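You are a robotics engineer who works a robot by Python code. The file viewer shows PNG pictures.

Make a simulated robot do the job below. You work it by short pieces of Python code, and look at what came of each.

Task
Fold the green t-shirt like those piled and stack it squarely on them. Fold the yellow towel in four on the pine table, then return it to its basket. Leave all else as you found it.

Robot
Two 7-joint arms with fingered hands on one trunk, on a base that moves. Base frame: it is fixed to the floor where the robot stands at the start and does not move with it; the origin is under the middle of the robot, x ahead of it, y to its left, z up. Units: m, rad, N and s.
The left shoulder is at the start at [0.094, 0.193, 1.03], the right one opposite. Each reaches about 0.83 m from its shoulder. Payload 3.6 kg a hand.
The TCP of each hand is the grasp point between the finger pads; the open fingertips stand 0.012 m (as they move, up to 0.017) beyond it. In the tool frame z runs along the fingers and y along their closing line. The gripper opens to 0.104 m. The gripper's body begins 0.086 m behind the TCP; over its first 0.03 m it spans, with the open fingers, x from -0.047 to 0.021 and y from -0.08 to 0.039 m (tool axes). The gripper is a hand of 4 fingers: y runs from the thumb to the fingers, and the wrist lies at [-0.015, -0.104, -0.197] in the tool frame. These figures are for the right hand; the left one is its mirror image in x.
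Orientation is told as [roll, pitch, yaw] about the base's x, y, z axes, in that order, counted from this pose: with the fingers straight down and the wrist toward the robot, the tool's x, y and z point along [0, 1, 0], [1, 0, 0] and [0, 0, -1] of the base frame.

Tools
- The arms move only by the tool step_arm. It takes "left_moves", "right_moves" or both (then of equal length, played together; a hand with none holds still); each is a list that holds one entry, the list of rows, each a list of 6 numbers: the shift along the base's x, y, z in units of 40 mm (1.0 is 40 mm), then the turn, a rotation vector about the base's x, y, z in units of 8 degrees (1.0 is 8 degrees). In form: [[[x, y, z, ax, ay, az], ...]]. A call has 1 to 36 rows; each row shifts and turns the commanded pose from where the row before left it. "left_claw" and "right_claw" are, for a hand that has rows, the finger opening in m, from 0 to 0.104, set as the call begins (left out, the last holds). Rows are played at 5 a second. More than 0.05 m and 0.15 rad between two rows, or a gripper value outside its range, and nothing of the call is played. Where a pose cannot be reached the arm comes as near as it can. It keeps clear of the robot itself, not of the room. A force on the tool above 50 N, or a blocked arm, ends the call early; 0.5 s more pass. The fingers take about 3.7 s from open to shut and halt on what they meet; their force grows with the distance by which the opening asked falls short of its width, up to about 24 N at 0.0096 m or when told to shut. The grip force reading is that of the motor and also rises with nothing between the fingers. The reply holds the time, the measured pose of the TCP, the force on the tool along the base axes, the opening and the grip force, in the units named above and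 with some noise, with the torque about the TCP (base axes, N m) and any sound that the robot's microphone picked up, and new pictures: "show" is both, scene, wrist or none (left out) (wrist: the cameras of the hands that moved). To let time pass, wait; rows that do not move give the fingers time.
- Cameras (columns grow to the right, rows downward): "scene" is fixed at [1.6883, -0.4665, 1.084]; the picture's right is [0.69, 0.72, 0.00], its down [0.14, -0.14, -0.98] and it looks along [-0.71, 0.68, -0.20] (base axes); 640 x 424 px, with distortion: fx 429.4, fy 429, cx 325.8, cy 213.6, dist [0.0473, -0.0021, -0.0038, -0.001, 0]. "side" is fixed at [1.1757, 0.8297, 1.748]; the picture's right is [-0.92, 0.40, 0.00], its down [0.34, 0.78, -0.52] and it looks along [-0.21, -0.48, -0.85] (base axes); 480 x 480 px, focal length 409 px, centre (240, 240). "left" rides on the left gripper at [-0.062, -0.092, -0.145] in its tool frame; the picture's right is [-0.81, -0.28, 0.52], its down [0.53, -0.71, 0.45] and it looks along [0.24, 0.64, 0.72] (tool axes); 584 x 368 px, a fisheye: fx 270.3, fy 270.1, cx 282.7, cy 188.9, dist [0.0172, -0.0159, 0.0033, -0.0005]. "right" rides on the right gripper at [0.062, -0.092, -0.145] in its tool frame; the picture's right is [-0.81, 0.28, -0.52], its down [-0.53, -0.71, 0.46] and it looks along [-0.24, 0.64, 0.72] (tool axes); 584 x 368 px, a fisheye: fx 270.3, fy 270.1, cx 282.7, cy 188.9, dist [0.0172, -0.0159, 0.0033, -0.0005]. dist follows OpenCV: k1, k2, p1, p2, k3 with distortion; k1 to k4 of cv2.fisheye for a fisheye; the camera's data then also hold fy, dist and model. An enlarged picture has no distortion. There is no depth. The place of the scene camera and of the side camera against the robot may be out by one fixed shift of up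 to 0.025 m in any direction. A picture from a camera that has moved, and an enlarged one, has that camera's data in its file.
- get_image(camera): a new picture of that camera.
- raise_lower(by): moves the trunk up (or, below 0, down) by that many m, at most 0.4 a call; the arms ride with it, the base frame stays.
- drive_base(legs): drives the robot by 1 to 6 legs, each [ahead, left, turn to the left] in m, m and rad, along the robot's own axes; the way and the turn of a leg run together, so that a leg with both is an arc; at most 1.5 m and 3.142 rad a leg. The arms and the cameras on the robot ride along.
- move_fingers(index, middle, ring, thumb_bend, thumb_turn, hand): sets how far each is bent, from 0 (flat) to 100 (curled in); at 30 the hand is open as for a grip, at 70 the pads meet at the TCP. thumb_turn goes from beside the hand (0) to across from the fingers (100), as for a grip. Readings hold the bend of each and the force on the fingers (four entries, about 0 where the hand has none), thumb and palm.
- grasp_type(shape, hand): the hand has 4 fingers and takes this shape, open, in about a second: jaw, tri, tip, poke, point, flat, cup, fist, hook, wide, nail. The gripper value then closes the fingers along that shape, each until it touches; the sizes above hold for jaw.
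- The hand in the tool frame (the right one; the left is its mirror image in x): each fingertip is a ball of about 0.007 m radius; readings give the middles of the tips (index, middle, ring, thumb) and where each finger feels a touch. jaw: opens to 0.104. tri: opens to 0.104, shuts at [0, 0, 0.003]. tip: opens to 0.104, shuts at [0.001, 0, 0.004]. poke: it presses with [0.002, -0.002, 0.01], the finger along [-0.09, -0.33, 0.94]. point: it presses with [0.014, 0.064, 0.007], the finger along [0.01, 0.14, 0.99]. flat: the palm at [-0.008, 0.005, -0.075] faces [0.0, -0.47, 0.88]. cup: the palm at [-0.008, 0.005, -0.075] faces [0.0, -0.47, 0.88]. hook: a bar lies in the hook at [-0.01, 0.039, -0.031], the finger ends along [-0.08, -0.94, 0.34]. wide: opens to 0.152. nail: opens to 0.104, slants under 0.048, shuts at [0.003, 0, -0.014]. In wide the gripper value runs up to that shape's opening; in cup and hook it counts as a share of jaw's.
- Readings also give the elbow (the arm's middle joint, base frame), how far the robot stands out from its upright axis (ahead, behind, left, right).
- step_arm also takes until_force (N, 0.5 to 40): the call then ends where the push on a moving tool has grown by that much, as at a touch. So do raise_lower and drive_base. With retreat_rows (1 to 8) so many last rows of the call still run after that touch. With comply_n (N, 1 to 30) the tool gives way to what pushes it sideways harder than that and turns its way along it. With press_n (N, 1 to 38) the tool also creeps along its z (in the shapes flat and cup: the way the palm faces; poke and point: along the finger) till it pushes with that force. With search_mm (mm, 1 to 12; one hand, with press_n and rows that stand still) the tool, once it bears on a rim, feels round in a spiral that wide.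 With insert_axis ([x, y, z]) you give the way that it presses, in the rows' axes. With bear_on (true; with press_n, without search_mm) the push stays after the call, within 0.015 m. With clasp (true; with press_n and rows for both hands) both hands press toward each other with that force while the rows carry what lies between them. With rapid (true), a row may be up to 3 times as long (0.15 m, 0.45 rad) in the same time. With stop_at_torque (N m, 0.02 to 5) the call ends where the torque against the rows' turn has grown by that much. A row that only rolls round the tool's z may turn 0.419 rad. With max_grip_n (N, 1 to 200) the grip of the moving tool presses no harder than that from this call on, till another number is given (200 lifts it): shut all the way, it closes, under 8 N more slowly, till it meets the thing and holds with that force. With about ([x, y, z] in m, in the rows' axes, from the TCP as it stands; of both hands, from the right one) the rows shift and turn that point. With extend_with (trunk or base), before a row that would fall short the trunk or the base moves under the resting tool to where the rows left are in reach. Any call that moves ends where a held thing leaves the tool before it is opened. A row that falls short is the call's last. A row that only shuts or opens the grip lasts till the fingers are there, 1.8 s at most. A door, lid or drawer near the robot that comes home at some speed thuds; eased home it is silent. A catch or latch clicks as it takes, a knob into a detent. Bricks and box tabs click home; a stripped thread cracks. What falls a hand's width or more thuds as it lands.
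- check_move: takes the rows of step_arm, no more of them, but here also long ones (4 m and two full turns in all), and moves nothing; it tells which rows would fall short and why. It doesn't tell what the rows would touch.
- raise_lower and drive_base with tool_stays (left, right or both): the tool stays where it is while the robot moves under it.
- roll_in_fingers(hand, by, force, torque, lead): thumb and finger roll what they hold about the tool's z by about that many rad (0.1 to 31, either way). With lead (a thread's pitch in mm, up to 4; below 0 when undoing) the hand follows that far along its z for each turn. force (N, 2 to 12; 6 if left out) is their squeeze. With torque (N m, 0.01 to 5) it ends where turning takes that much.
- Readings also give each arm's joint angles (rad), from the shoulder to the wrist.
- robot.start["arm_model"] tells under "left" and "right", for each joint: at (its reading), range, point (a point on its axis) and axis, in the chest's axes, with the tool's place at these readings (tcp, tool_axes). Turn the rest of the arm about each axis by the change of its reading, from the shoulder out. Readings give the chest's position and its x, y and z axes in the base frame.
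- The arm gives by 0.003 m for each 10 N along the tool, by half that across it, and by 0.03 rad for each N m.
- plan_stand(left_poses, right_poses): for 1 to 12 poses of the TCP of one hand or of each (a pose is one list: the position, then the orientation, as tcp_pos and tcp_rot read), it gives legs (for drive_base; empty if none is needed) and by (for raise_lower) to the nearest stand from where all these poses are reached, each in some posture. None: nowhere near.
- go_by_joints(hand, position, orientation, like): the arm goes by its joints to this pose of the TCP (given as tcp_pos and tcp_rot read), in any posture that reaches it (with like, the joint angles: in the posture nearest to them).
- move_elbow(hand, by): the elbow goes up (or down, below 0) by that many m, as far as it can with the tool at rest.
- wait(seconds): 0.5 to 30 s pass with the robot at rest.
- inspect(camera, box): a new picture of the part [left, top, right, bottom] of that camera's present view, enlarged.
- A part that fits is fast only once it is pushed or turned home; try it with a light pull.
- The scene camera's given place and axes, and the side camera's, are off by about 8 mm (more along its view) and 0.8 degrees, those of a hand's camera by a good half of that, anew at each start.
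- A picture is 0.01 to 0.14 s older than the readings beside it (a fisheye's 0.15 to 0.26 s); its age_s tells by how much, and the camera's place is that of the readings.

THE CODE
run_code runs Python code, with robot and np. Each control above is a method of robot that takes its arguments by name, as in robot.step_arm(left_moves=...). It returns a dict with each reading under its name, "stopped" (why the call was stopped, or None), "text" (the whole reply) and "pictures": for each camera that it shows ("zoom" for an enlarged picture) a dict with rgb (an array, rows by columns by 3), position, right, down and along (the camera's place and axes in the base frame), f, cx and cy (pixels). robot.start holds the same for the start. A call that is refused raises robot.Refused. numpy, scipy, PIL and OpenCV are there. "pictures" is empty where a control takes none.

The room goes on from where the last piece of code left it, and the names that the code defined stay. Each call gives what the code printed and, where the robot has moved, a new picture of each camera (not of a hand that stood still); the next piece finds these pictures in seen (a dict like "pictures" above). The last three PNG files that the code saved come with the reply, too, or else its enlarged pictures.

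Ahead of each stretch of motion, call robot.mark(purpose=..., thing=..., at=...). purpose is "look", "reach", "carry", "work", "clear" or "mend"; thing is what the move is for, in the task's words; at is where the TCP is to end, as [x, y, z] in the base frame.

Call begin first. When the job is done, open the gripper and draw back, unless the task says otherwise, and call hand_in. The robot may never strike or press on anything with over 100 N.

Request:
begin()

```text
The code runs in /workdir/runs/start0.
t: 0.0
left_tcp_pos: [0.4646, 0.2487, 0.9431]
left_tcp_rot: [-0.002, 0.002, 0.002]
left_wrist_force: [0.0, 0.0, 0.0]
left_torque: [0.0, 0.0, 0.0]
left_grip_width: 0.1036
left_grasp_force: 0.1
left_shape: jaw
left_bend: [30.0, 30.0, 30.0, 30.0, 97.0]
left_finger forces: [0.0, 0.0, 0.1, 0.0, 0.0, 0.0]
left_fingertips: [[-0.006, 0.0585, 0.0032], [0.0108, 0.0584, 0.0041], [0.0283, 0.0596, -0.0011], [0.0001, -0.0591, 0.0024]]
left_joint angles: [1.826, 1.208, -0.696, 2.309, 1.265, -1.693, 0.934]
left_elbow: [0.222, 0.478, 1.004]
right_tcp_pos: [0.5222, -0.2148, 0.9378]
right_tcp_rot: [-0.002, 0.002, -0.002]
right_wrist_force: [0.0, 0.0, 0.0]
right_torque: [0.0, 0.0, 0.0]
right_grip_width: 0.1036
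right_grasp_force: 0.1
right_shape: jaw
right_bend: [30.0, 30.0, 30.0, 30.0, 97.0]
right_finger forces: [0.1, 0.1, 0.0, 0.1, 0.1, 0.1]
right_fingertips: [[0.0064, 0.0583, 0.0029], [-0.0116, 0.0594, 0.0038], [-0.0278, 0.0593, 0.0001], [-0.0005, -0.0593, 0.0018]]
right_joint angles: [1.801, 0.925, -0.684, 2.131, -2.075, 1.808, -2.267]
right_elbow: [0.29, -0.431, 0.971]
trunk travel left (down, up): [-0.258, 0.278]
robot x, y, heading: [-0.0031, 0.0027, 0.001]
stands out: [0.6, 0.29, 0.55, 0.51]
chest position: [0.0783, -0.0, 1.0422]
chest axes: [[0.8054, 0.0, -0.5927], [0.0, 1.0, 0.0], [0.5927, 0.0, 0.8054]]
at 0 s; pictures: scene, right, left, side
```

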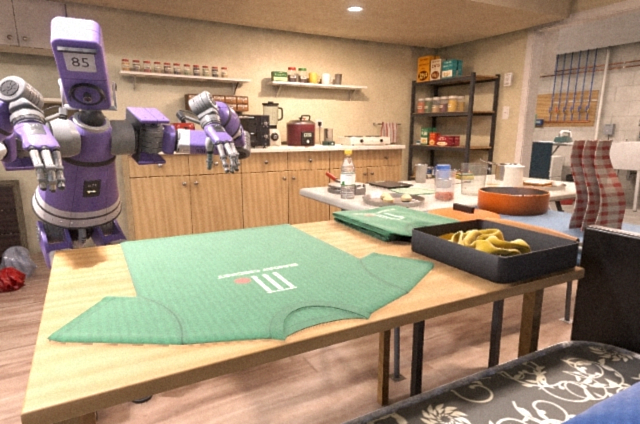

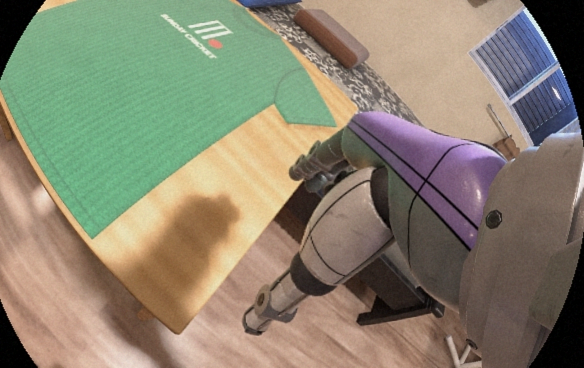

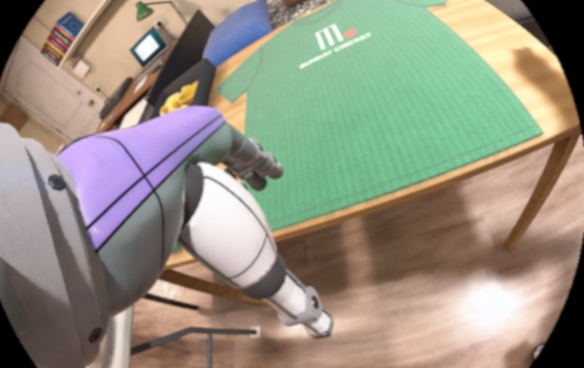

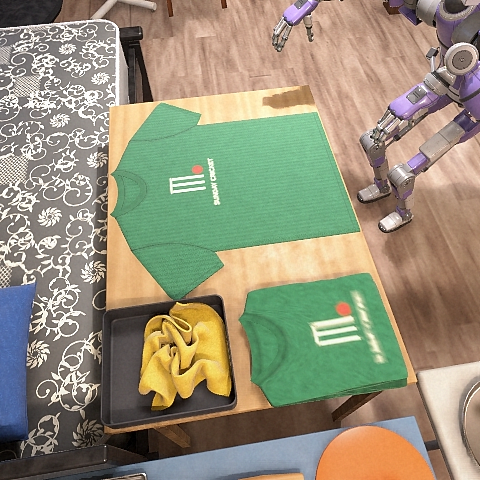

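```python
import numpy as np, cv2, json
from PIL import Image
print(robot.start.keys())
for k,v in robot.start['pictures'].items():
    print(k,{a:(b if a!='rgb' else b.shape) for a,b in v.items()})
print(robot.start['arm_model'])
r=robot.inspect(camera='side',box=[220,250,420,430])
Image.fromarray(r['pictures']['zoom']['rgb']).save('a.png')
print({a:(b if a!='rgb' else b.shape) for a,b in r['pictures']['zoom'].items()})
r=robot.inspect(camera='side',box=[80,270,260,450])
Image.fromarray(r['pictures']['zoom']['rgb']).save('b.png')
r=robot.inspect(camera='scene',box=[320,180,600,310])
Image.fromarray(r['pictures']['zoom']['rgb']).save('c.png')
```

```text
dict_keys(['stopped', 'text', 't', 'left_tcp_pos', 'left_tcp_rot', 'left_wrist_force', 'left_torque', 'left_grip_width', 'left_grasp_force', 'left_shape', 'left_bend', 'left_finger forces', 'left_fingertips', 'left_joint angles', 'left_elbow', 'right_tcp_pos', 'right_tcp_rot', 'right_wrist_force', 'right_torque', 'right_grip_width', 'right_grasp_force', 'right_shape', 'right_bend', 'right_finger forces', 'right_fingertips', 'right_joint angles', 'right_elbow', 'trunk travel left (down, up)', 'robot x, y, heading', 'stands out', 'chest position', 'chest axes', 'pictures', 'arm_model'])
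scene {'position': array([ 1.6883, -0.4665,  1.084 ]), 'right': array([0.69  , 0.7238, 0.    ]), 'down': array([ 0.1447, -0.138 , -0.9798]), 'along': array([-0.7092,  0.6761, -0.2   ]), 'f': 429.4, 'cx': 325.8, 'cy': 213.6, 'fy': 429.0, 'dist': array([ 0.0473, -0.0021, -0.0038, -0.001 ,  0.    ]), 'model': 'radial', 'age_s': 0.129, 'rgb': (424, 640, 3)}
right {'position': array([ 0.4309, -0.1518,  1.0814]), 'right': array([ 0.2757, -0.8097,  0.5181]), 'down': array([-0.7142, -0.5332, -0.4533]), 'along': array([ 0.6433, -0.2451, -0.7254]), 'f': 270.3, 'cx': 282.7, 'cy': 188.9, 'fy': 270.1, 'dist': array([ 0.0172, -0.0159,  0.0033, -0.0005]), 'model': 'fisheye', 'age_s': 0.164, 'rgb': (368, 584, 3)}
left {'position': array([0.3738, 0.1866, 1.0888]), 'right': array([-0.2748, -0.8113, -0.5161]), 'down': array([-0.7156,  0.531 , -0.4537]), 'along': array([ 0.6422,  0.2447, -0.7264]), 'f': 270.3, 'cx': 282.7, 'cy': 188.9, 'fy': 270.1, 'dist': array([ 0.0172, -0.0159,  0.0033, -0.0005]), 'model': 'fisheye', 'age_s': 0.24, 'rgb': (368, 584, 3)}
side {'position': array([1.1757, 0.8297, 1.748 ]), 'right': array([-0.9162,  0.4008,  0.    ]), 'down': array([ 0.3425,  0.783 , -0.5192]), 'along': array([-0.2081, -0.4756, -0.8547]), 'f': 409.0, 'cx': 240.0, 'cy': 240.0, 'age_s': 0.067, 'rgb': (480, 480, 3)}
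{'left': {'at': [1.82596, 1.20794, -0.69551, 2.30872, 1.26467, -1.69279, 0.93427], 'range': [[-1.15192, 2.96706], [-0.40143, 2.56563], [-2.56563, 2.56563], [0.03491, 2.51327], [-2.86234, 2.86234], [-2.00713, 2.00713], [-3.00197, 3.00197]], 'point': [[0.02, 0.1246, 0.0], [0.02, 0.1926, 0.0], [0.0522, 0.2801, 0.0084], [0.1384, 0.4777, 0.054], [0.1584, 0.4199, 0.1289], [0.1691, 0.2638, 0.2466], [0.2217, 0.2638, 0.2308]], 'axis': [[0.0, -1.0, 0.0], [-0.2524, 0.0, 0.9676], [-0.3435, -0.9349, -0.0896], [0.8562, -0.2725, -0.4389], [-0.0544, 0.7972, -0.6012], [-0.2319, -0.5957, -0.769], [-0.9574, -0.0001, 0.2888]], 'slides': [False, False, False, False, False, False, False], 'tcp': [0.3699, 0.2487, 0.1492], 'tool_axes': [[-0.0006, 1.0, -0.0016], [0.8068, 0.0015, 0.5908], [0.5908, -0.0009, -0.8068]]}, 'right': {'at': [1.80153, 0.92433, -0.68469, 2.13035, -2.07555, 1.80868, -2.26648], 'range': [[-1.15192, 2.96706], [-0.40143, 2.56563], [-2.56563, 2.56563], [0.03491, 2.51327], [-2.86234, 2.86234], [-2.00713, 2.00713], [-3.00197, 3.00197]], 'point': [[0.02, -0.1246, 0.0], [0.02, -0.1926, 0.0], [0.0749, -0.2673, 0.0129], [0.2121, -0.4306, 0.0683], [0.2273, -0.3756, 0.1464], [0.2185, -0.2294, 0.2764], [0.2712, -0.2295, 0.2605]], 'axis': [[0.0, -1.0, 0.0], [0.2287, 0.0, -0.9735], [0.5864, -0.7982, 0.1378], [-0.7466, -0.4666, 0.4742], [-0.0449, 0.7466, 0.6638], [-0.2199, 0.6408, -0.7356], [0.9576, -0.002, -0.288]], 'slides': [False, False, False, False, False, False, False], 'tcp': [0.4194, -0.2148, 0.1791], 'tool_axes': [[0.0018, 1.0, -0.0008], [0.8063, -0.001, 0.5915], [0.5915, -0.0017, -0.8063]]}}
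{'position': array([1.1757, 0.8297, 1.748 ]), 'right': array([-0.9162,  0.4008,  0.    ]), 'down': array([ 0.3425,  0.783 , -0.5192]), 'along': array([-0.2081, -0.4756, -0.8547]), 'f': 981.7, 'cx': 48.0, 'cy': 0.0, 'age_s': 0.067, 'rgb': (480, 480, 3)}
at 0 s; pictures: a.png, b.png, c.png
```

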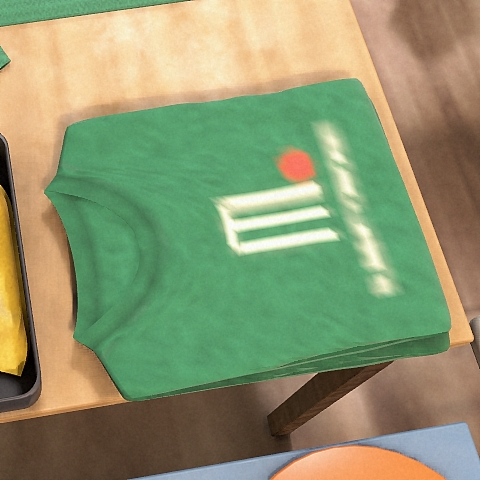

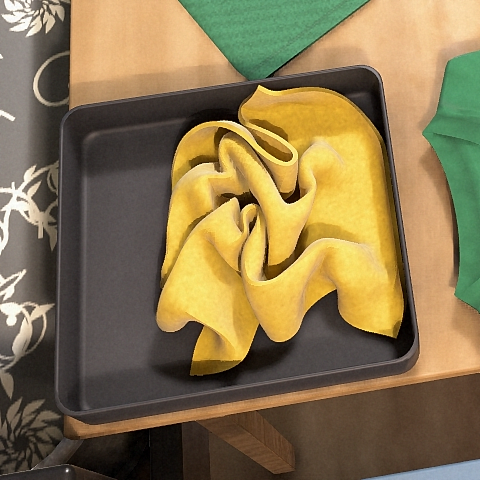

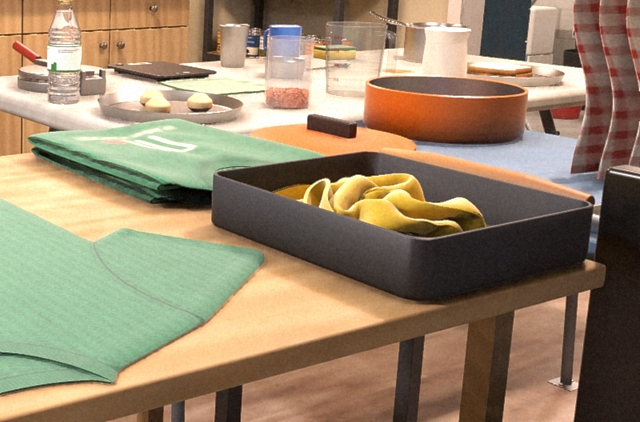

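```python
def zoom(cam,box,name=None):
    r=robot.inspect(camera=cam,box=box); p=r['pictures']['zoom']
    if name: Image.fromarray(p['rgb']).save(name)
    return p
zs=zoom('side',[90,60,380,350],'a.png')
zp=zoom('scene',[325,195,455,255],'b.png')
zq=zoom('side',[260,360,420,430],'c.png')
```

```text
at 0 s; pictures: a.png, b.png, c.png
```

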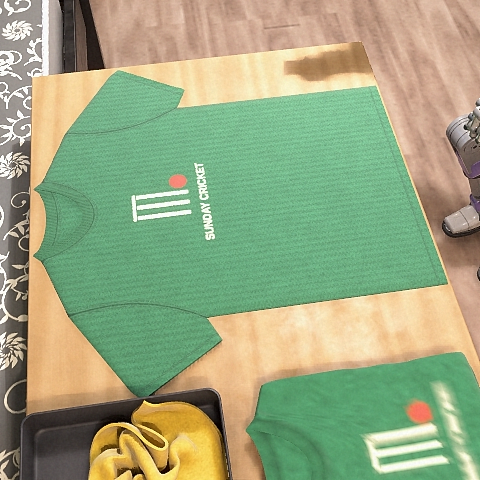

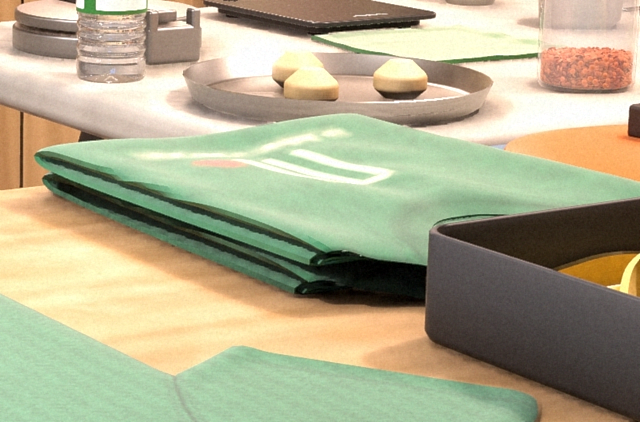

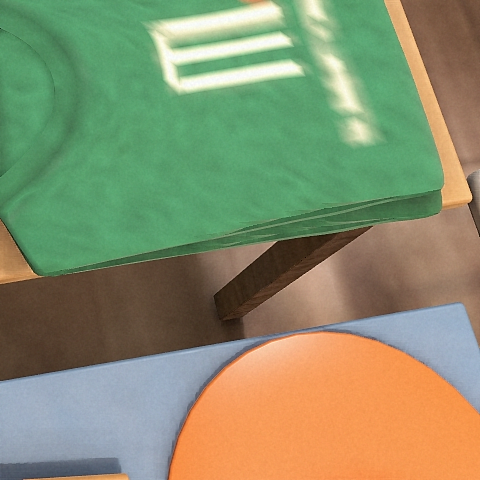

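```python
def ray(p,u,v):
    f=p['f']; fy=p.get('fy',f)
    K=np.array([[f,0,p['cx']],[0,fy,p['cy']],[0,0,1.]])
    pt=np.array([[[u,v]]],float)
    m=p.get('model')
    if m=='fisheye': x,y=cv2.fisheye.undistortPoints(pt,K,np.array(p['dist'],float))[0,0]
    elif m=='radial': x,y=cv2.undistortPoints(pt,K,np.array(p['dist'],float))[0,0]
    else: x,y=(u-p['cx'])/f,(v-p['cy'])/fy
    d=x*np.array(p['right'])+y*np.array(p['down'])+np.array(p['along'])
    return np.array(p['position'],float),d/np.linalg.norm(d)
def onz(p,u,v,z):
    o,d=ray(p,u,v); return o+d*(z-o[2])/d[2]
def proj(p,P):
    P=np.asarray(P,float).reshape(-1,3)-np.array(p['position'])
    c=np.stack([P@np.array(p['right']),P@np.array(p['down']),P@np.array(p['along'])],1)
    f=p['f']; fy=p.get('fy',f); m=p.get('model')
    x=c[:,0]/c[:,2]; y=c[:,1]/c[:,2]
    if m=='fisheye':
        rr=np.hypot(c[:,0],c[:,1]); th=np.arctan2(rr,c[:,2]); k=p['dist']
        td=th*(1+k[0]*th**2+k[1]*th**4+k[2]*th**6+k[3]*th**8)
        x=c[:,0]/np.maximum(rr,1e-9)*td; y=c[:,1]/np.maximum(rr,1e-9)*td
        bad=th>1.6
    elif m=='radial':
        k1,k2,p1,p2,k3=p['dist']; r2=x*x+y*y; g=1+k1*r2+k2*r2**2+k3*r2**3
        x,y=x*g+2*p1*x*y+p2*(r2+2*x*x), y*g+p1*(r2+2*y*y)+2*p2*x*y
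        bad=(c[:,2]<0.01)|(r2>3)
    else: bad=c[:,2]<0.01
    uv=np.stack([x*f+p['cx'],y*fy+p['cy']],1); uv[bad]=-1e4
    return uv
def tri(obs):
    A=np.zeros((3,3));b=np.zeros(3)
    R=[ray(*o) for o in obs]
    for o,d in R:
        M=np.eye(3)-np.outer(d,d);A+=M;b+=M@o
    P=np.linalg.solve(A,b)
    return P.round(4),[round(float(np.linalg.norm(np.cross(P-o,d))),4) for o,d in R]
S0=robot.start['pictures']
for k in S0: Image.fromarray(S0[k]['rgb']).save(f'/tmp/s0_{k}.png')
print('hem right',tri([(S0['scene'],121.5,242),(S0['side'],317,112.5),(S0['right'],93,238),(S0['left'],542,134)]))
print('hem right fixed',tri([(S0['scene'],121.5,242),(S0['side'],317,112.5)]))
print('hem right hands',tri([(S0['right'],93,238),(S0['left'],542,134)]))
print('ball',tri([(S0['scene'],242,281),(S0['side'],197.5,169.5),(S0['right'],216,44),(S0['left'],350,33)]))
print('ball',tri([(S0['scene'],242,281),(S0['side'],197.5,169.5)]))
print('ball',tri([(S0['right'],216,44),(S0['left'],350,33)]))
print('hem left',tri([(S0['scene'],293,224),(S0['side'],360,232)]))
print('sleeve r',tri([(S0['scene'],48,339),(S0['side'],161,102)]))
print('sleeve l',tri([(S0['scene'],434,264),(S0['side'],175,302)]))
```

```text
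hem right (array([ 0.4879, -0.0772,  0.772 ]), [0.0064, 0.0014, 0.0064, 0.0046])
hem right fixed (array([ 0.4863, -0.0818,  0.771 ]), [0.0024, 0.0024])
hem right hands (array([ 0.4881, -0.0728,  0.7721]), [0.004, 0.004])
ball (array([ 0.953 , -0.0014,  0.7694]), [0.0053, 0.0039, 0.0081, 0.0015])
ball (array([ 0.9548, -0.007 ,  0.7672]), [0.0007, 0.0007])
ball (array([0.9377, 0.0022, 0.7785]), [0.0008, 0.0008])
hem left (array([0.6194, 0.4005, 0.7711]), [0.0033, 0.0033])
sleeve r (array([ 0.964 , -0.3495,  0.7676]), [0.0001, 0.0001])
sleeve l (array([1.1639, 0.3862, 0.7648]), [0.0008, 0.0008])
at 0 s; pictures: s0_right.png, s0_left.png, s0_side.png
```

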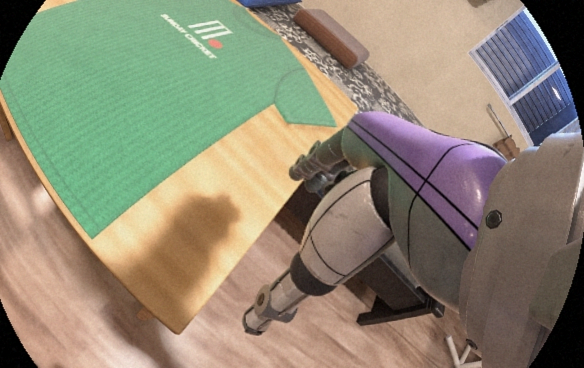

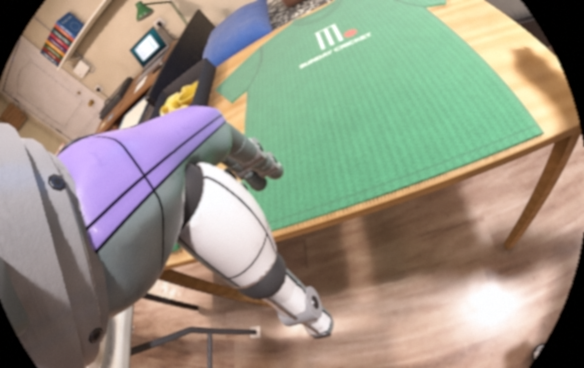

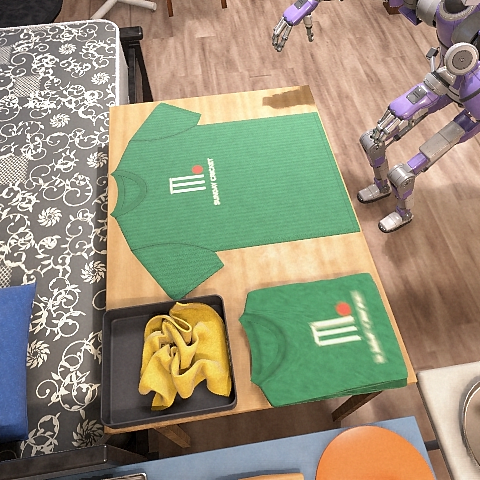

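```python
ZT=0.768
def tiles(cam='side',boxes=None):
    if boxes is None:
        boxes=[[x,y,x+180,y+180] for x in (80,250) for y in (60,170,280)]
    return [robot.inspect(camera=cam,box=b)['pictures']['zoom'] for b in boxes]
def topdown(ps,z=ZT,xr=(0.35,1.40),yr=(-0.45,1.0),res=0.0015,grid=0.1,name=None,T=None,marks=()):
    # picture: up = +x, left = +y ; T: optional (origin, angle) frame
    xs=np.arange(xr[1],xr[0],-res); ys=np.arange(yr[1],yr[0],-res)
    X,Y=np.meshgrid(xs,ys,indexing='ij')
    if T is not None:
        c,s=np.cos(T[1]),np.sin(T[1]); Xw=T[0][0]+c*X-s*Y; Yw=T[0][1]+s*X+c*Y
    else: Xw,Yw=X,Y
    P=np.stack([Xw.ravel(),Yw.ravel(),np.full(X.size,z)],1)
    out=np.zeros(X.shape+(3,),np.uint8)
    if isinstance(ps,dict): ps=[ps]
    for p in ps:
        uv=proj(p,P).astype(np.float32); h,w=p['rgb'].shape[:2]
        ok=((uv[:,0]>=1)&(uv[:,0]<w-2)&(uv[:,1]>=1)&(uv[:,1]<h-2)).reshape(X.shape)
        im=cv2.remap(np.ascontiguousarray(p['rgb']),uv[:,0].reshape(X.shape),uv[:,1].reshape(X.shape),cv2.INTER_LINEAR)
        out[ok]=im[ok]
    raw=out.copy()
    if grid:
        ov=out.copy()
        for x in np.arange(np.ceil(xr[0]/grid)*grid,xr[1],grid):
            r=int(round((xr[1]-x)/res)); cv2.line(ov,(0,r),(out.shape[1],r),(0,0,255),1)
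        for y in np.arange(np.ceil(yr[0]/grid)*grid,yr[1],grid):
            c=int(round((yr[1]-y)/res)); cv2.line(ov,(c,0),(c,out.shape[0]),(0,0,255),1)
        out=cv2.addWeighted(ov,0.3,out,0.7,0)
        for x in np.arange(np.ceil(xr[0]/grid)*grid,xr[1],grid):
            r=int(round((xr[1]-x)/res)); cv2.putText(out,f'{x:.2f}',(2,r-2),0,0.4,(255,255,255),1)
        for y in np.arange(np.ceil(yr[0]/grid)*grid,yr[1],grid):
            c=int(round((yr[1]-y)/res)); cv2.putText(out,f'{y:.2f}',(c+2,12),0,0.4,(255,255,255),1)
    for m in marks:
        cv2.circle(out,(int(round((yr[1]-m[1])/res)),int(round((xr[1]-m[0])/res))),4,(255,0,255),1)
    if name: Image.fromarray(out).save(name)
    return raw
T0=tiles()
topdown([S0['side']]+T0,name='a.png');
```

```text
at 0 s; pictures: a.png
```

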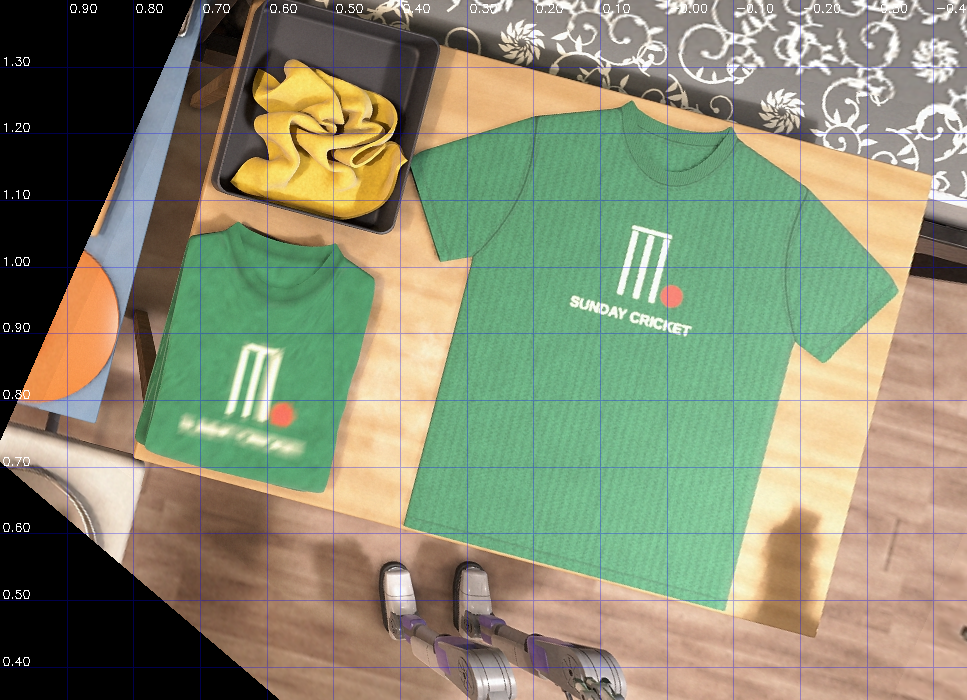

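```python
ANG=-np.arctan2(0.268,1.022)
# origin: middle of the shirt's hem
O=np.array([(0.486+0.612)/2,(-0.086+0.395)/2])
TF=(O,ANG)
print(O,ANG)
def t2w(u,v,z=None):
    c,s=np.cos(TF[1]),np.sin(TF[1]); p=[TF[0][0]+c*u-s*v,TF[0][1]+s*u+c*v]
    return np.array(p if z is None else p+[z])
def w2t(P):
    c,s=np.cos(TF[1]),np.sin(TF[1]); d=np.array(P[:2])-TF[0]
    return np.array([c*d[0]+s*d[1],-s*d[0]+c*d[1]]+list(P[2:]))
topdown([S0['side']]+T0,T=TF,xr=(-0.1,0.8),yr=(-0.48,0.78),res=0.00125,grid=0.05,name='a.png');
topdown([S0['side']]+T0,z=ZT+0.035,T=TF,xr=(-0.1,0.8),yr=(0.2,0.78),res=0.001,grid=0.05,name='b.png');
```

```text
[0.549  0.1545] -0.2564565796262357
at 0 s; pictures: a.png, b.png
```

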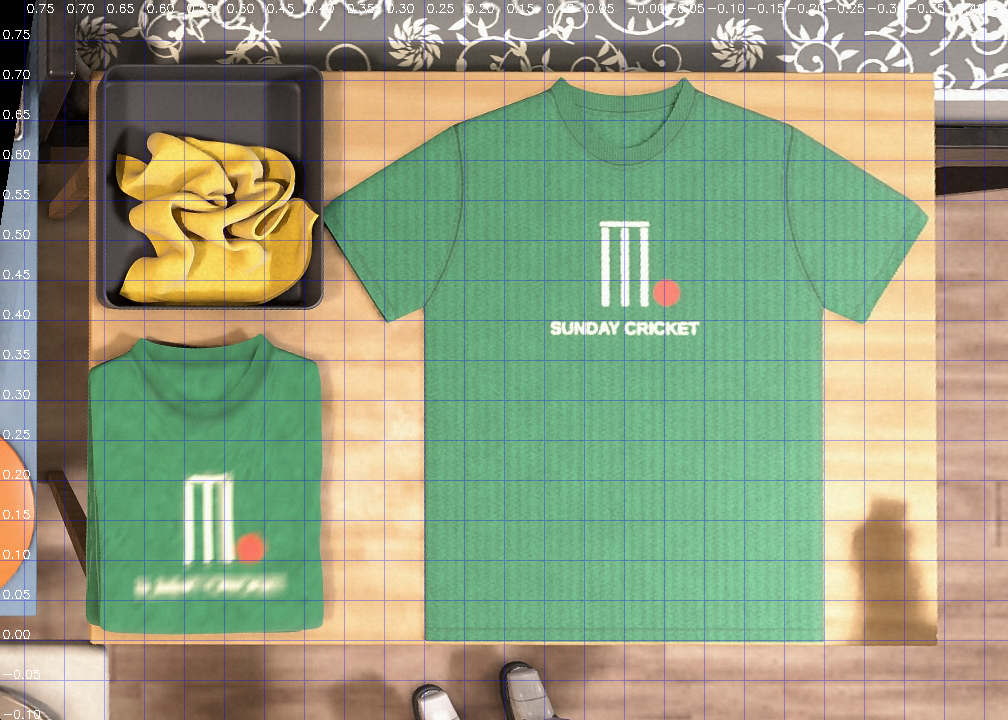

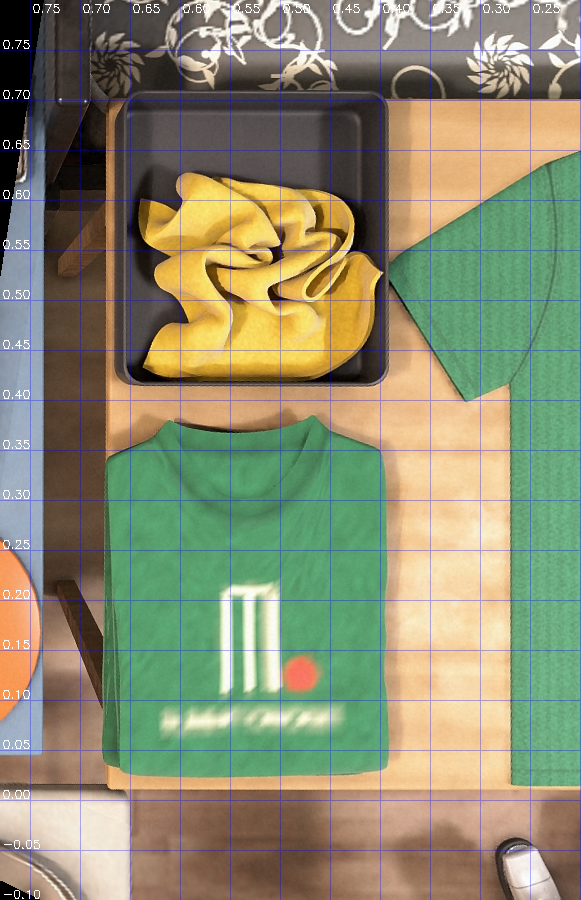

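```python
zoom('scene',[270,285,380,345],'a.png');
zoom('side',[100,160,170,230],'b.png');
zoom('side',[100,0,400,160],'c.png');
```

```text
at 0 s; pictures: a.png, b.png, c.png
```

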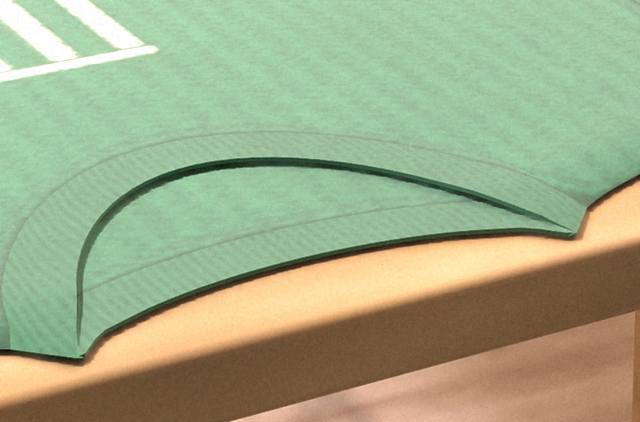

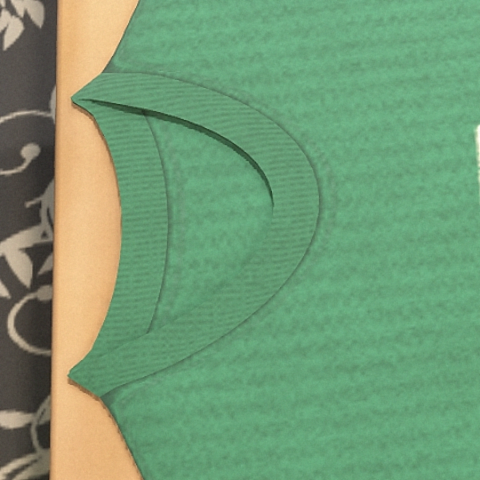

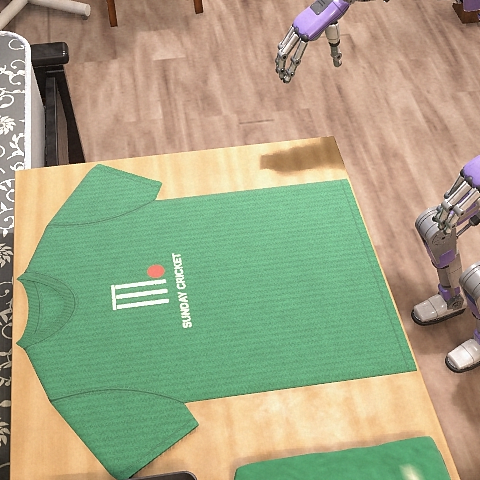

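```python
zoom('scene',[35,285,200,360],'a.png');
zoom('right',[40,170,160,260],'b.png');
zoom('right',[200,100,584,368],'c.png');
```

```text
at 0 s; pictures: a.png, b.png, c.png
```

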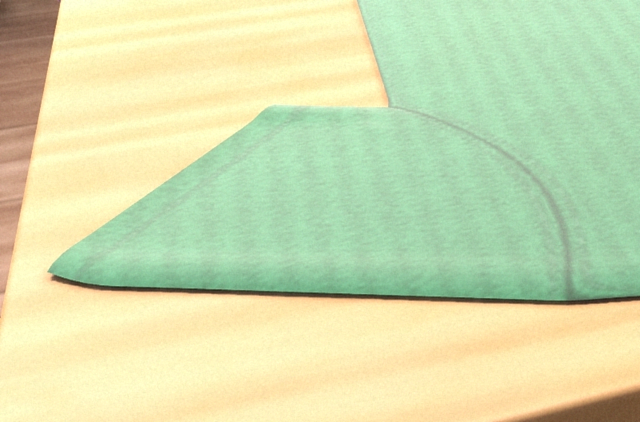

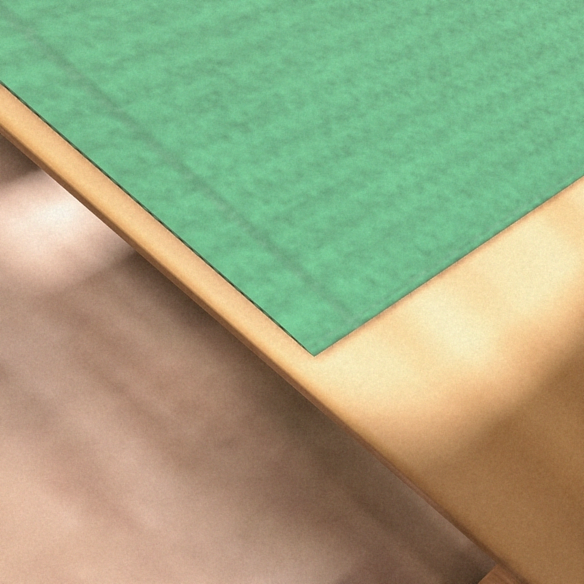

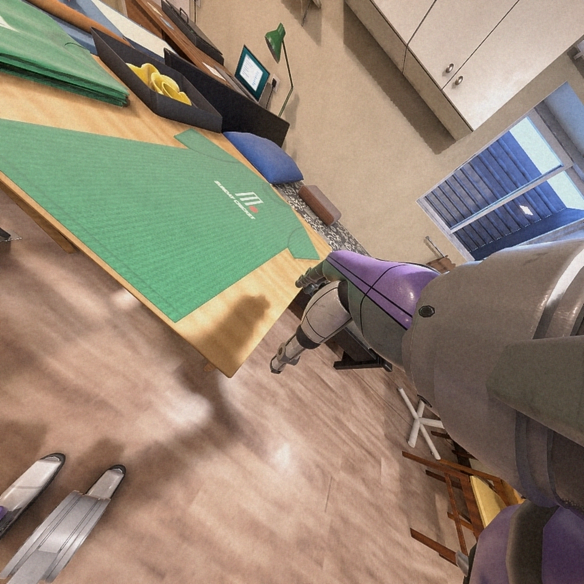

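```python
topdown([S0['right']],z=0,T=TF,xr=(-1.0,1.3),yr=(-2.0,0.9),res=0.003,grid=0.2,name='a.png');
topdown([S0['side']],z=0,T=TF,xr=(-1.0,1.3),yr=(-2.0,0.9),res=0.003,grid=0.2,name='b.png');
print(robot.start['text'])
```

```text
t: 0.0
left_tcp_pos: [0.4646, 0.2487, 0.9431]
left_tcp_rot: [-0.002, 0.002, 0.002]
left_wrist_force: [0.0, 0.0, 0.0]
left_torque: [0.0, 0.0, 0.0]
left_grip_width: 0.1036
left_grasp_force: 0.1
left_shape: jaw
left_bend: [30.0, 30.0, 30.0, 30.0, 97.0]
left_finger forces: [0.0, 0.0, 0.1, 0.0, 0.0, 0.0]
left_fingertips: [[-0.006, 0.0585, 0.0032], [0.0108, 0.0584, 0.0041], [0.0283, 0.0596, -0.0011], [0.0001, -0.0591, 0.0024]]
left_joint angles: [1.826, 1.208, -0.696, 2.309, 1.265, -1.693, 0.934]
left_elbow: [0.222, 0.478, 1.004]
right_tcp_pos: [0.5222, -0.2148, 0.9378]
right_tcp_rot: [-0.002, 0.002, -0.002]
right_wrist_force: [0.0, 0.0, 0.0]
right_torque: [0.0, 0.0, 0.0]
right_grip_width: 0.1036
right_grasp_force: 0.1
right_shape: jaw
right_bend: [30.0, 30.0, 30.0, 30.0, 97.0]
right_finger forces: [0.1, 0.1, 0.0, 0.1, 0.1, 0.1]
right_fingertips: [[0.0064, 0.0583, 0.0029], [-0.0116, 0.0594, 0.0038], [-0.0278, 0.0593, 0.0001], [-0.0005, -0.0593, 0.0018]]
right_joint angles: [1.801, 0.925, -0.684, 2.131, -2.075, 1.808, -2.267]
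right_elbow: [0.29, -0.431, 0.971]
trunk travel left (down, up): [-0.258, 0.278]
robot x, y, heading: [-0.0031, 0.0027, 0.001]
stands out: [0.6, 0.29, 0.55, 0.51]
chest position: [0.0783, -0.0, 1.0422]
chest axes: [[0.8054, 0.0, -0.5927], [0.0, 1.0, 0.0], [0.5927, 0.0, 0.8054]]
at 0 s; pictures: a.png, b.png
```

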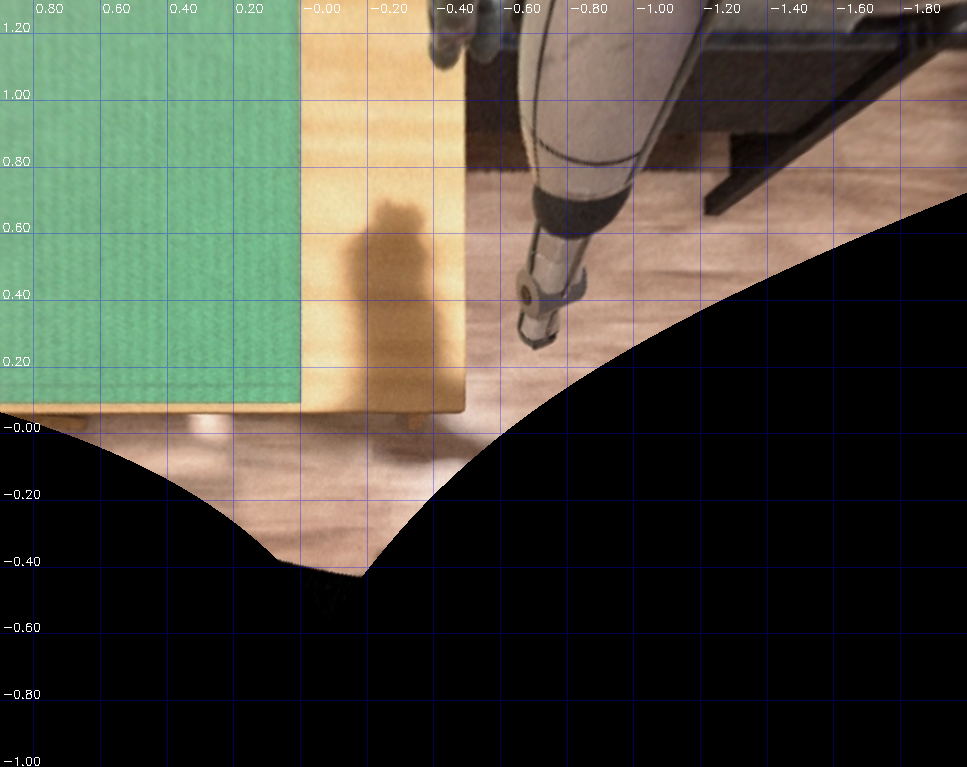

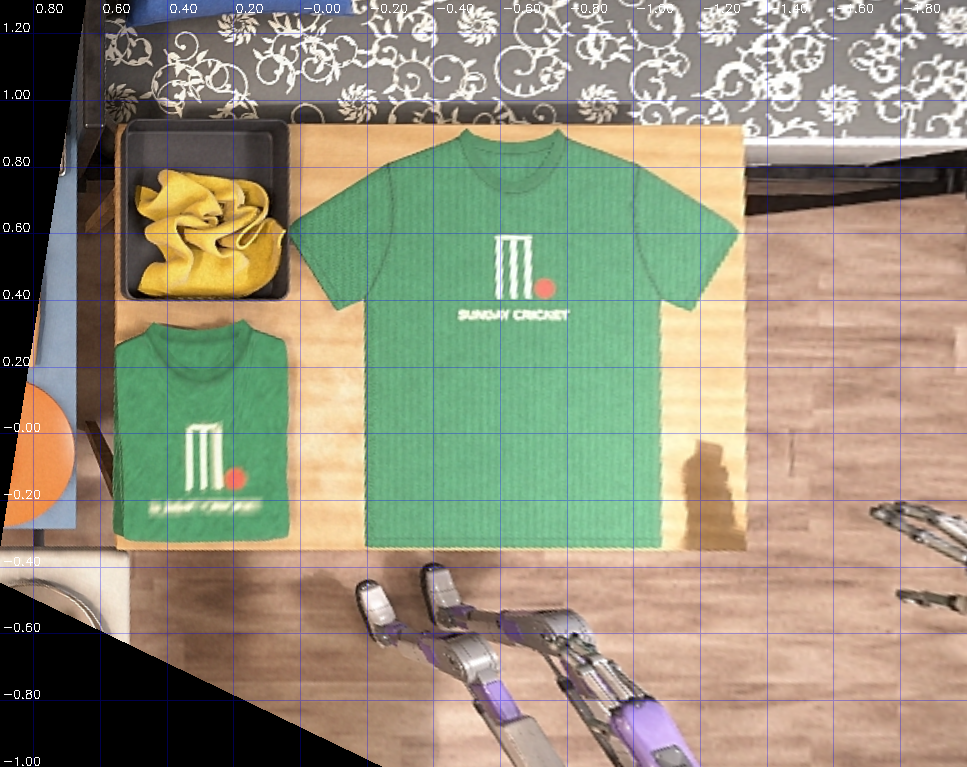

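```python
from scipy.spatial.transform import Rotation as Rot, Slerp
R0=np.array([[0,1,0],[1,0,0],[0,0,-1.]]).T
def rpy2R(rpy): return Rot.from_euler('xyz',rpy).as_matrix()@R0
def R2rpy(R): return Rot.from_matrix(R@R0.T).as_euler('xyz')
# poses relative to the robot as it stands now
def test(L,Rr):
    r=robot.plan_stand(left_poses=L,right_poses=Rr); return r['text']
for x,z,p in [(0.46,0.78,0),(0.46,0.78,-0.7),(0.72,1.03,0),(0.72,1.03,-0.4),(0.74,0.78,0),(0.78,0.78,0),(0.74,0.79,0.4),(0.70,0.79,0.6),(0.5,1.03,0),(0.5,1.15,0),(0.55,1.2,-0.5)]:
    print(x,z,p,test([[x,0.30,z,0,p,0]],[[x,-0.30,z,0,p,0]]))
```

```text
0.46 0.78 0 legs: []
by: 0.0
0.46 0.78 -0.7 legs: []
by: 0.0
0.72 1.03 0 legs: [[0.15, 0.0, 0.0]]
by: 0.0
0.72 1.03 -0.4 legs: [[0.075, 0.0, 0.0]]
by: 0.0
0.74 0.78 0 legs: [[0.075, 0.0, 0.0]]
by: -0.1
0.78 0.78 0 legs: [[0.15, 0.0, 0.0]]
by: 0.0
0.74 0.79 0.4 legs: [[0.15, 0.0, 0.0]]
by: -0.1
0.7 0.79 0.6 legs: [[0.15, 0.0, 0.0]]
by: -0.1
0.5 1.03 0 legs: []
by: 0.0
0.5 1.15 0 legs: []
by: 0.0
0.55 1.2 -0.5 legs: []
by: 0.0
at 0 s; pictures: scene, side
```

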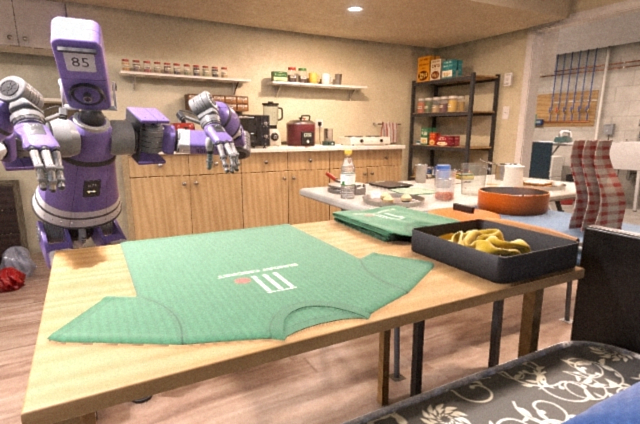

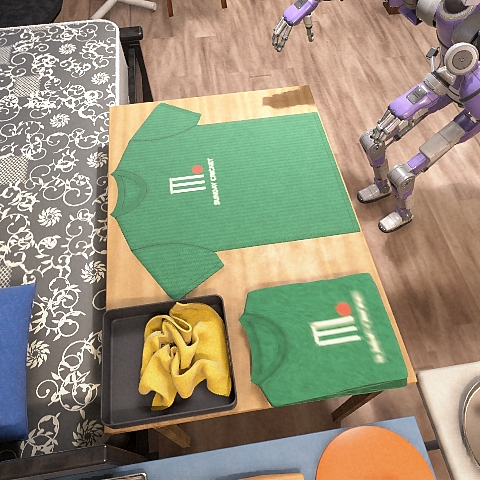

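```python
zpS=zoom('side',[220,250,420,430]); 
def T3(obs):
    P,e=tri(obs); return w2t(P).round(4),e
print('pile ball',T3([(zpS,296,165),(zp,216,163)]))
print('pile near-right top',T3([(zpS,360,81),(zp,36,153)]))
print('pile far-right top',T3([(zpS,67,126),(zp,322,254)]))
print('pile near-left top',T3([(zpS,450,330),(zp,350,114)]))
zbS=zoom('side',[80,270,260,450]); zbC=zoom('scene',[320,180,600,310])
print('basket near-right rim',T3([(zbS,378,70),(zbC,214,172)]))
print('basket far-right rim',T3([(zbS,66,112),(zbC,420,238)]))
print('basket far-left rim',T3([(zbS,60,412),(zbC,592,203)]))
print('basket near-left rim',T3([(zbS,416,358),(zbC,372,152)]))
zoom('scene',[0,0,280,300],'a.png'); zoom('side',[300,0,480,250],'b.png'); zoom('scene',[280,130,480,240],'c.png');
```

```text
pile ball (array([0.124 , 0.4772, 0.7974]), [0.0003, 0.0003])
pile near-right top (array([0.0278, 0.3942, 0.7954]), [0.0002, 0.0002])
pile far-right top (array([0.3482, 0.3953, 0.7945]), [0.0016, 0.0016])
pile near-left top (array([0.0297, 0.6604, 0.7994]), [0.0011, 0.0011])
basket near-right rim (array([0.4173, 0.4099, 0.8238]), [0.0008, 0.0008])
basket far-right rim (array([0.6982, 0.406 , 0.8235]), [0.0, 0.0])
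basket far-left rim (array([0.6994, 0.6554, 0.8226]), [0.0001, 0.0001])
basket near-left rim (array([0.4197, 0.6593, 0.8206]), [0.0002, 0.0002])
at 0 s; pictures: a.png, b.png, c.png
```

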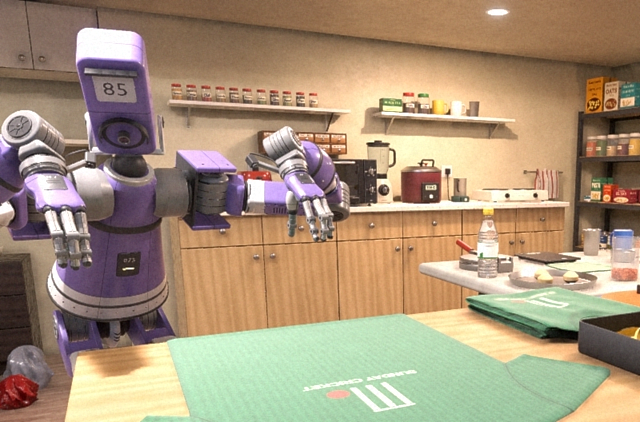

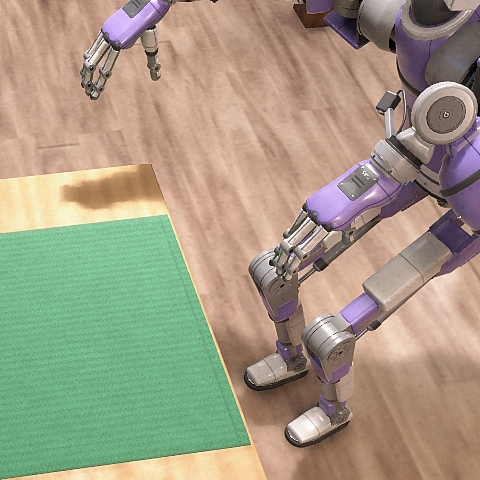

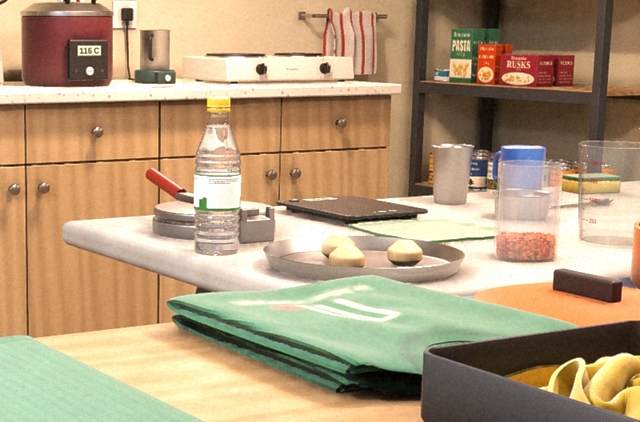

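```python
STATE={'r':robot.start}
def upd(r):
    STATE['r']=r; return r
def cur(h):
    r=STATE['r']; return np.array(r[h+'_tcp_pos'],float), rpy2R(r[h+'_tcp_rot'])
def rows_from(poses,start):
    p,R=start; rows=[]
    for q,Q in poses:
        rv=Rot.from_matrix(Q@R.T).as_rotvec()
        rows.append([float(x) for x in list((q-p)/0.04)+list(rv/np.deg2rad(8))]); p,R=q,Q
    return rows
from scipy.interpolate import PchipInterpolator
def path(starts,ways,step=0.03,rstep=0.1,n=None,ease=True):
    """starts: {hand:(p,R)}, ways: {hand:[(p,R),...]} (same count) -> {hand:[(p,R)...]} smooth"""
    hs=list(ways); m=len(ways[hs[0]])
    K={h:[starts[h]]+list(ways[h]) for h in hs}
    seg=[]
    for i in range(m):
        seg.append(max(1e-3,max(max(np.linalg.norm(K[h][i+1][0]-K[h][i][0])/step,Rot.from_matrix(K[h][i+1][1]@K[h][i][1].T).magnitude()/rstep) for h in hs)))
    t=np.concatenate([[0],np.cumsum(seg)])
    N=n or max(1,int(np.ceil(t[-1]))+(2 if ease and t[-1]>2 else 0))
    w=np.ones(N)
    if ease and N>=5: w[0]=w[-1]=0.35; w[1]=w[-2]=0.75
    s=np.cumsum(w)/w.sum()*t[-1]; s[-1]=t[-1]; s=np.minimum(s,t[-1])
    out={}
    for h in hs:
        P=np.array([k[0] for k in K[h]])
        Pi=PchipInterpolator(t,P)(s) if m>1 else P[0]+np.outer(s/t[-1],P[1]-P[0])
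        Ri=Slerp(t,Rot.from_matrix([k[1] for k in K[h]]))(s).as_matrix()
        out[h]=list(zip(Pi,Ri))
    return out
def chk(ways,step=0.08,rstep=0.25):
    st={h:cur(h) for h in ways}; pp=path(st,ways,step,rstep,ease=False)
    kw={h+'_moves':[rows_from(pp[h],st[h])] for h in ways}
    r=robot.check_move(**kw); return r['text']
def rel(x,y,z,p=0,roll=0,yaw=0): return (np.array([x,y,z]),rpy2R([roll,p,yaw]))
def both(seq,half=0.30): return {'left':[rel(x,half,z,p) for x,z,p in seq],'right':[rel(x,-half,z,p) for x,z,p in seq]}
for d in (0.58,0.62):
    s1=[(d-0.14,0.78,0),(d+0.04,1.04,-0.3),(d-0.22,0.795,-0.5)]
    print(d,'fold1',chk(both(s1)))
    s2=[(d+0.04,0.85,0),(d+0.04,0.78,0),(d-0.24,1.04,0),(d+0.02,0.80,0.3)]
    print(d,'fold2',chk(both(s2)))
```

```text
0.58 fold1 left hand would fall short: row 10, 11 (row 10: joint 4 at its end (1 is at the shoulder); short by 0.029 m and 0.017 rad; the last pose is in reach with the trunk moved by 0.1 m; with extend_with the robot looks for a place from which the rows are in reach)
right hand would fall short: row 10, 11 (row 10: joint 4 at its end (1 is at the shoulder); short by 0.029 m and 0.017 rad; the last pose is in reach with the trunk moved by 0.1 m; with extend_with the robot looks for a place from which the rows are in reach)
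left fingertips at the last pose, as now bent (base frame): [[0.412, 0.294, 0.82], [0.414, 0.311, 0.82], [0.413, 0.328, 0.824], [0.309, 0.3, 0.765]]
right fingertips at the last pose, as now bent (base frame): [[0.412, -0.294, 0.82], [0.414, -0.311, 0.82], [0.412, -0.328, 0.823], [0.309, -0.3, 0.765]]
0.58 fold2 every row is in reach
left fingertips at the last pose, as now bent (base frame): [[0.655, 0.294, 0.78], [0.655, 0.311, 0.779], [0.657, 0.328, 0.782], [0.543, 0.3, 0.816]]
right fingertips at the last pose, as now bent (base frame): [[0.655, -0.294, 0.78], [0.655, -0.311, 0.779], [0.656, -0.328, 0.783], [0.543, -0.3, 0.816]]
0.62 fold1 left hand would fall short: row 11 (row 11: joint 4 at its end (1 is at the shoulder); short by 0.119 m and 0.035 rad; the last pose is in reach with the trunk moved by 0.1 m; with extend_with the robot looks for a place from which the rows are in reach)
right hand would fall short: row 11 (row 11: joint 4 at its end (1 is at the shoulder); short by 0.118 m and 0.035 rad; the last pose is in reach with the trunk moved by 0.1 m; with extend_with the robot looks for a place from which the rows are in reach)
left fingertips at the last pose, as now bent (base frame): [[0.452, 0.294, 0.82], [0.454, 0.311, 0.82], [0.453, 0.328, 0.824], [0.349, 0.3, 0.765]]
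right fingertips at the last pose, as now bent (base frame): [[0.452, -0.294, 0.82], [0.454, -0.311, 0.82], [0.452, -0.328, 0.823], [0.349, -0.3, 0.765]]
0.62 fold2 every row is in reach
left fingertips at the last pose, as now bent (base frame): [[0.694, 0.294, 0.78], [0.695, 0.311, 0.779], [0.697, 0.328, 0.782], [0.583, 0.3, 0.816]]
right fingertips at the last pose, as now bent (base frame): [[0.694, -0.294, 0.78], [0.695, -0.311, 0.779], [0.696, -0.328, 0.782], [0.583, -0.3, 0.815]]
at 0 s; pictures: scene, side
```

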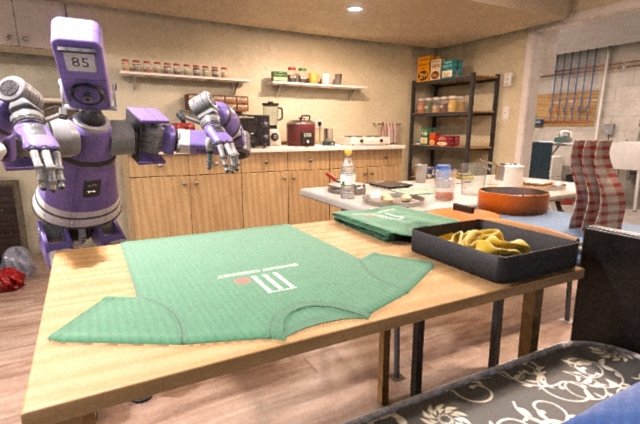

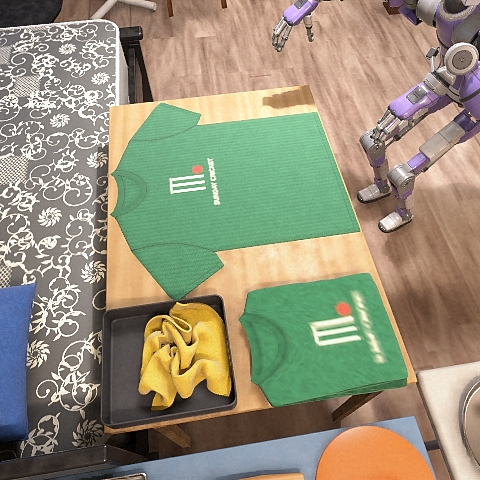

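```python
def short(t): return ' | '.join(l[:170] for l in t.split('\n') if 'fingertips' not in l)
for d in (0.60,0.63):
  for pe,ve in ((-0.3,-0.22),(-0.2,-0.22),(-0.4,-0.19)):
    s1=[(d-0.14,0.78,0),(d+0.03,1.04,-0.3),(d+ve,0.795,pe)]
    print(d,pe,ve,'fold1',short(chk(both(s1),0.04,0.15)))
  s2=[(d+0.06,0.85,0),(d+0.06,0.78,0),(d-0.22,1.04,0),(d+0.04,0.80,0.3)]
  print(d,'fold2',short(chk(both(s2),0.04,0.15)))
```

```text
0.6 -0.3 -0.22 fold1 left hand would fall short: row 21, 22 (row 21: joint 4 at its end (1 is at the shoulder); short by 0.043 m and 0.0 rad; the last pose is in reach with the trunk moved by | right hand would fall short: row 21, 22 (row 21: joint 4 at its end (1 is at the shoulder); short by 0.043 m and 0.0 rad; the last pose is in reach with the trunk moved b
0.6 -0.2 -0.22 fold1 left hand would fall short: row 21, 22 (row 21: joint 4 at its end (1 is at the shoulder); short by 0.023 m and 0.0 rad; the last pose is in reach with the trunk moved by | right hand would fall short: row 21, 22 (row 21: joint 4 at its end (1 is at the shoulder); short by 0.023 m and 0.0 rad; the last pose is in reach with the trunk moved b
0.6 -0.4 -0.19 fold1 left hand would fall short: row 20, 21 (row 20: joint 4 at its end (1 is at the shoulder); short by 0.022 m and 0.0 rad; the last pose is in reach with the trunk moved by | right hand would fall short: row 20, 21 (row 20: joint 4 at its end (1 is at the shoulder); short by 0.022 m and 0.0 rad; the last pose is in reach with the trunk moved b
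0.6 fold2 every row is in reach
0.63 -0.3 -0.22 fold1 left hand would fall short: row 22 (row 22: joint 4 at its end (1 is at the shoulder); short by 0.072 m and 0.0 rad; the last pose is in reach with the trunk moved by 0.0 | right hand would fall short: row 22 (row 22: joint 4 at its end (1 is at the shoulder); short by 0.073 m and 0.0 rad; the last pose is in reach with the trunk moved by 0.
0.63 -0.2 -0.22 fold1 left hand would fall short: row 22 (row 22: joint 4 at its end (1 is at the shoulder); short by 0.048 m and 0.0 rad; the last pose is in reach with the trunk moved by 0.0 | right hand would fall short: row 22 (row 22: joint 4 at its end (1 is at the shoulder); short by 0.05 m and 0.0 rad; the last pose is in reach with the trunk moved by 0.0
0.63 -0.4 -0.19 fold1 left hand would fall short: row 21 (row 21: joint 4 at its end (1 is at the shoulder); short by 0.038 m and 0.0 rad; the last pose is in reach with the trunk moved by 0.0 | right hand would fall short: row 21 (row 21: joint 4, 5 at its end (1 is at the shoulder); short by 0.043 m and 0.0 rad; the last pose is in reach with the trunk moved by
0.63 fold2 every row is in reach
at 0 s; pictures: scene, side
```

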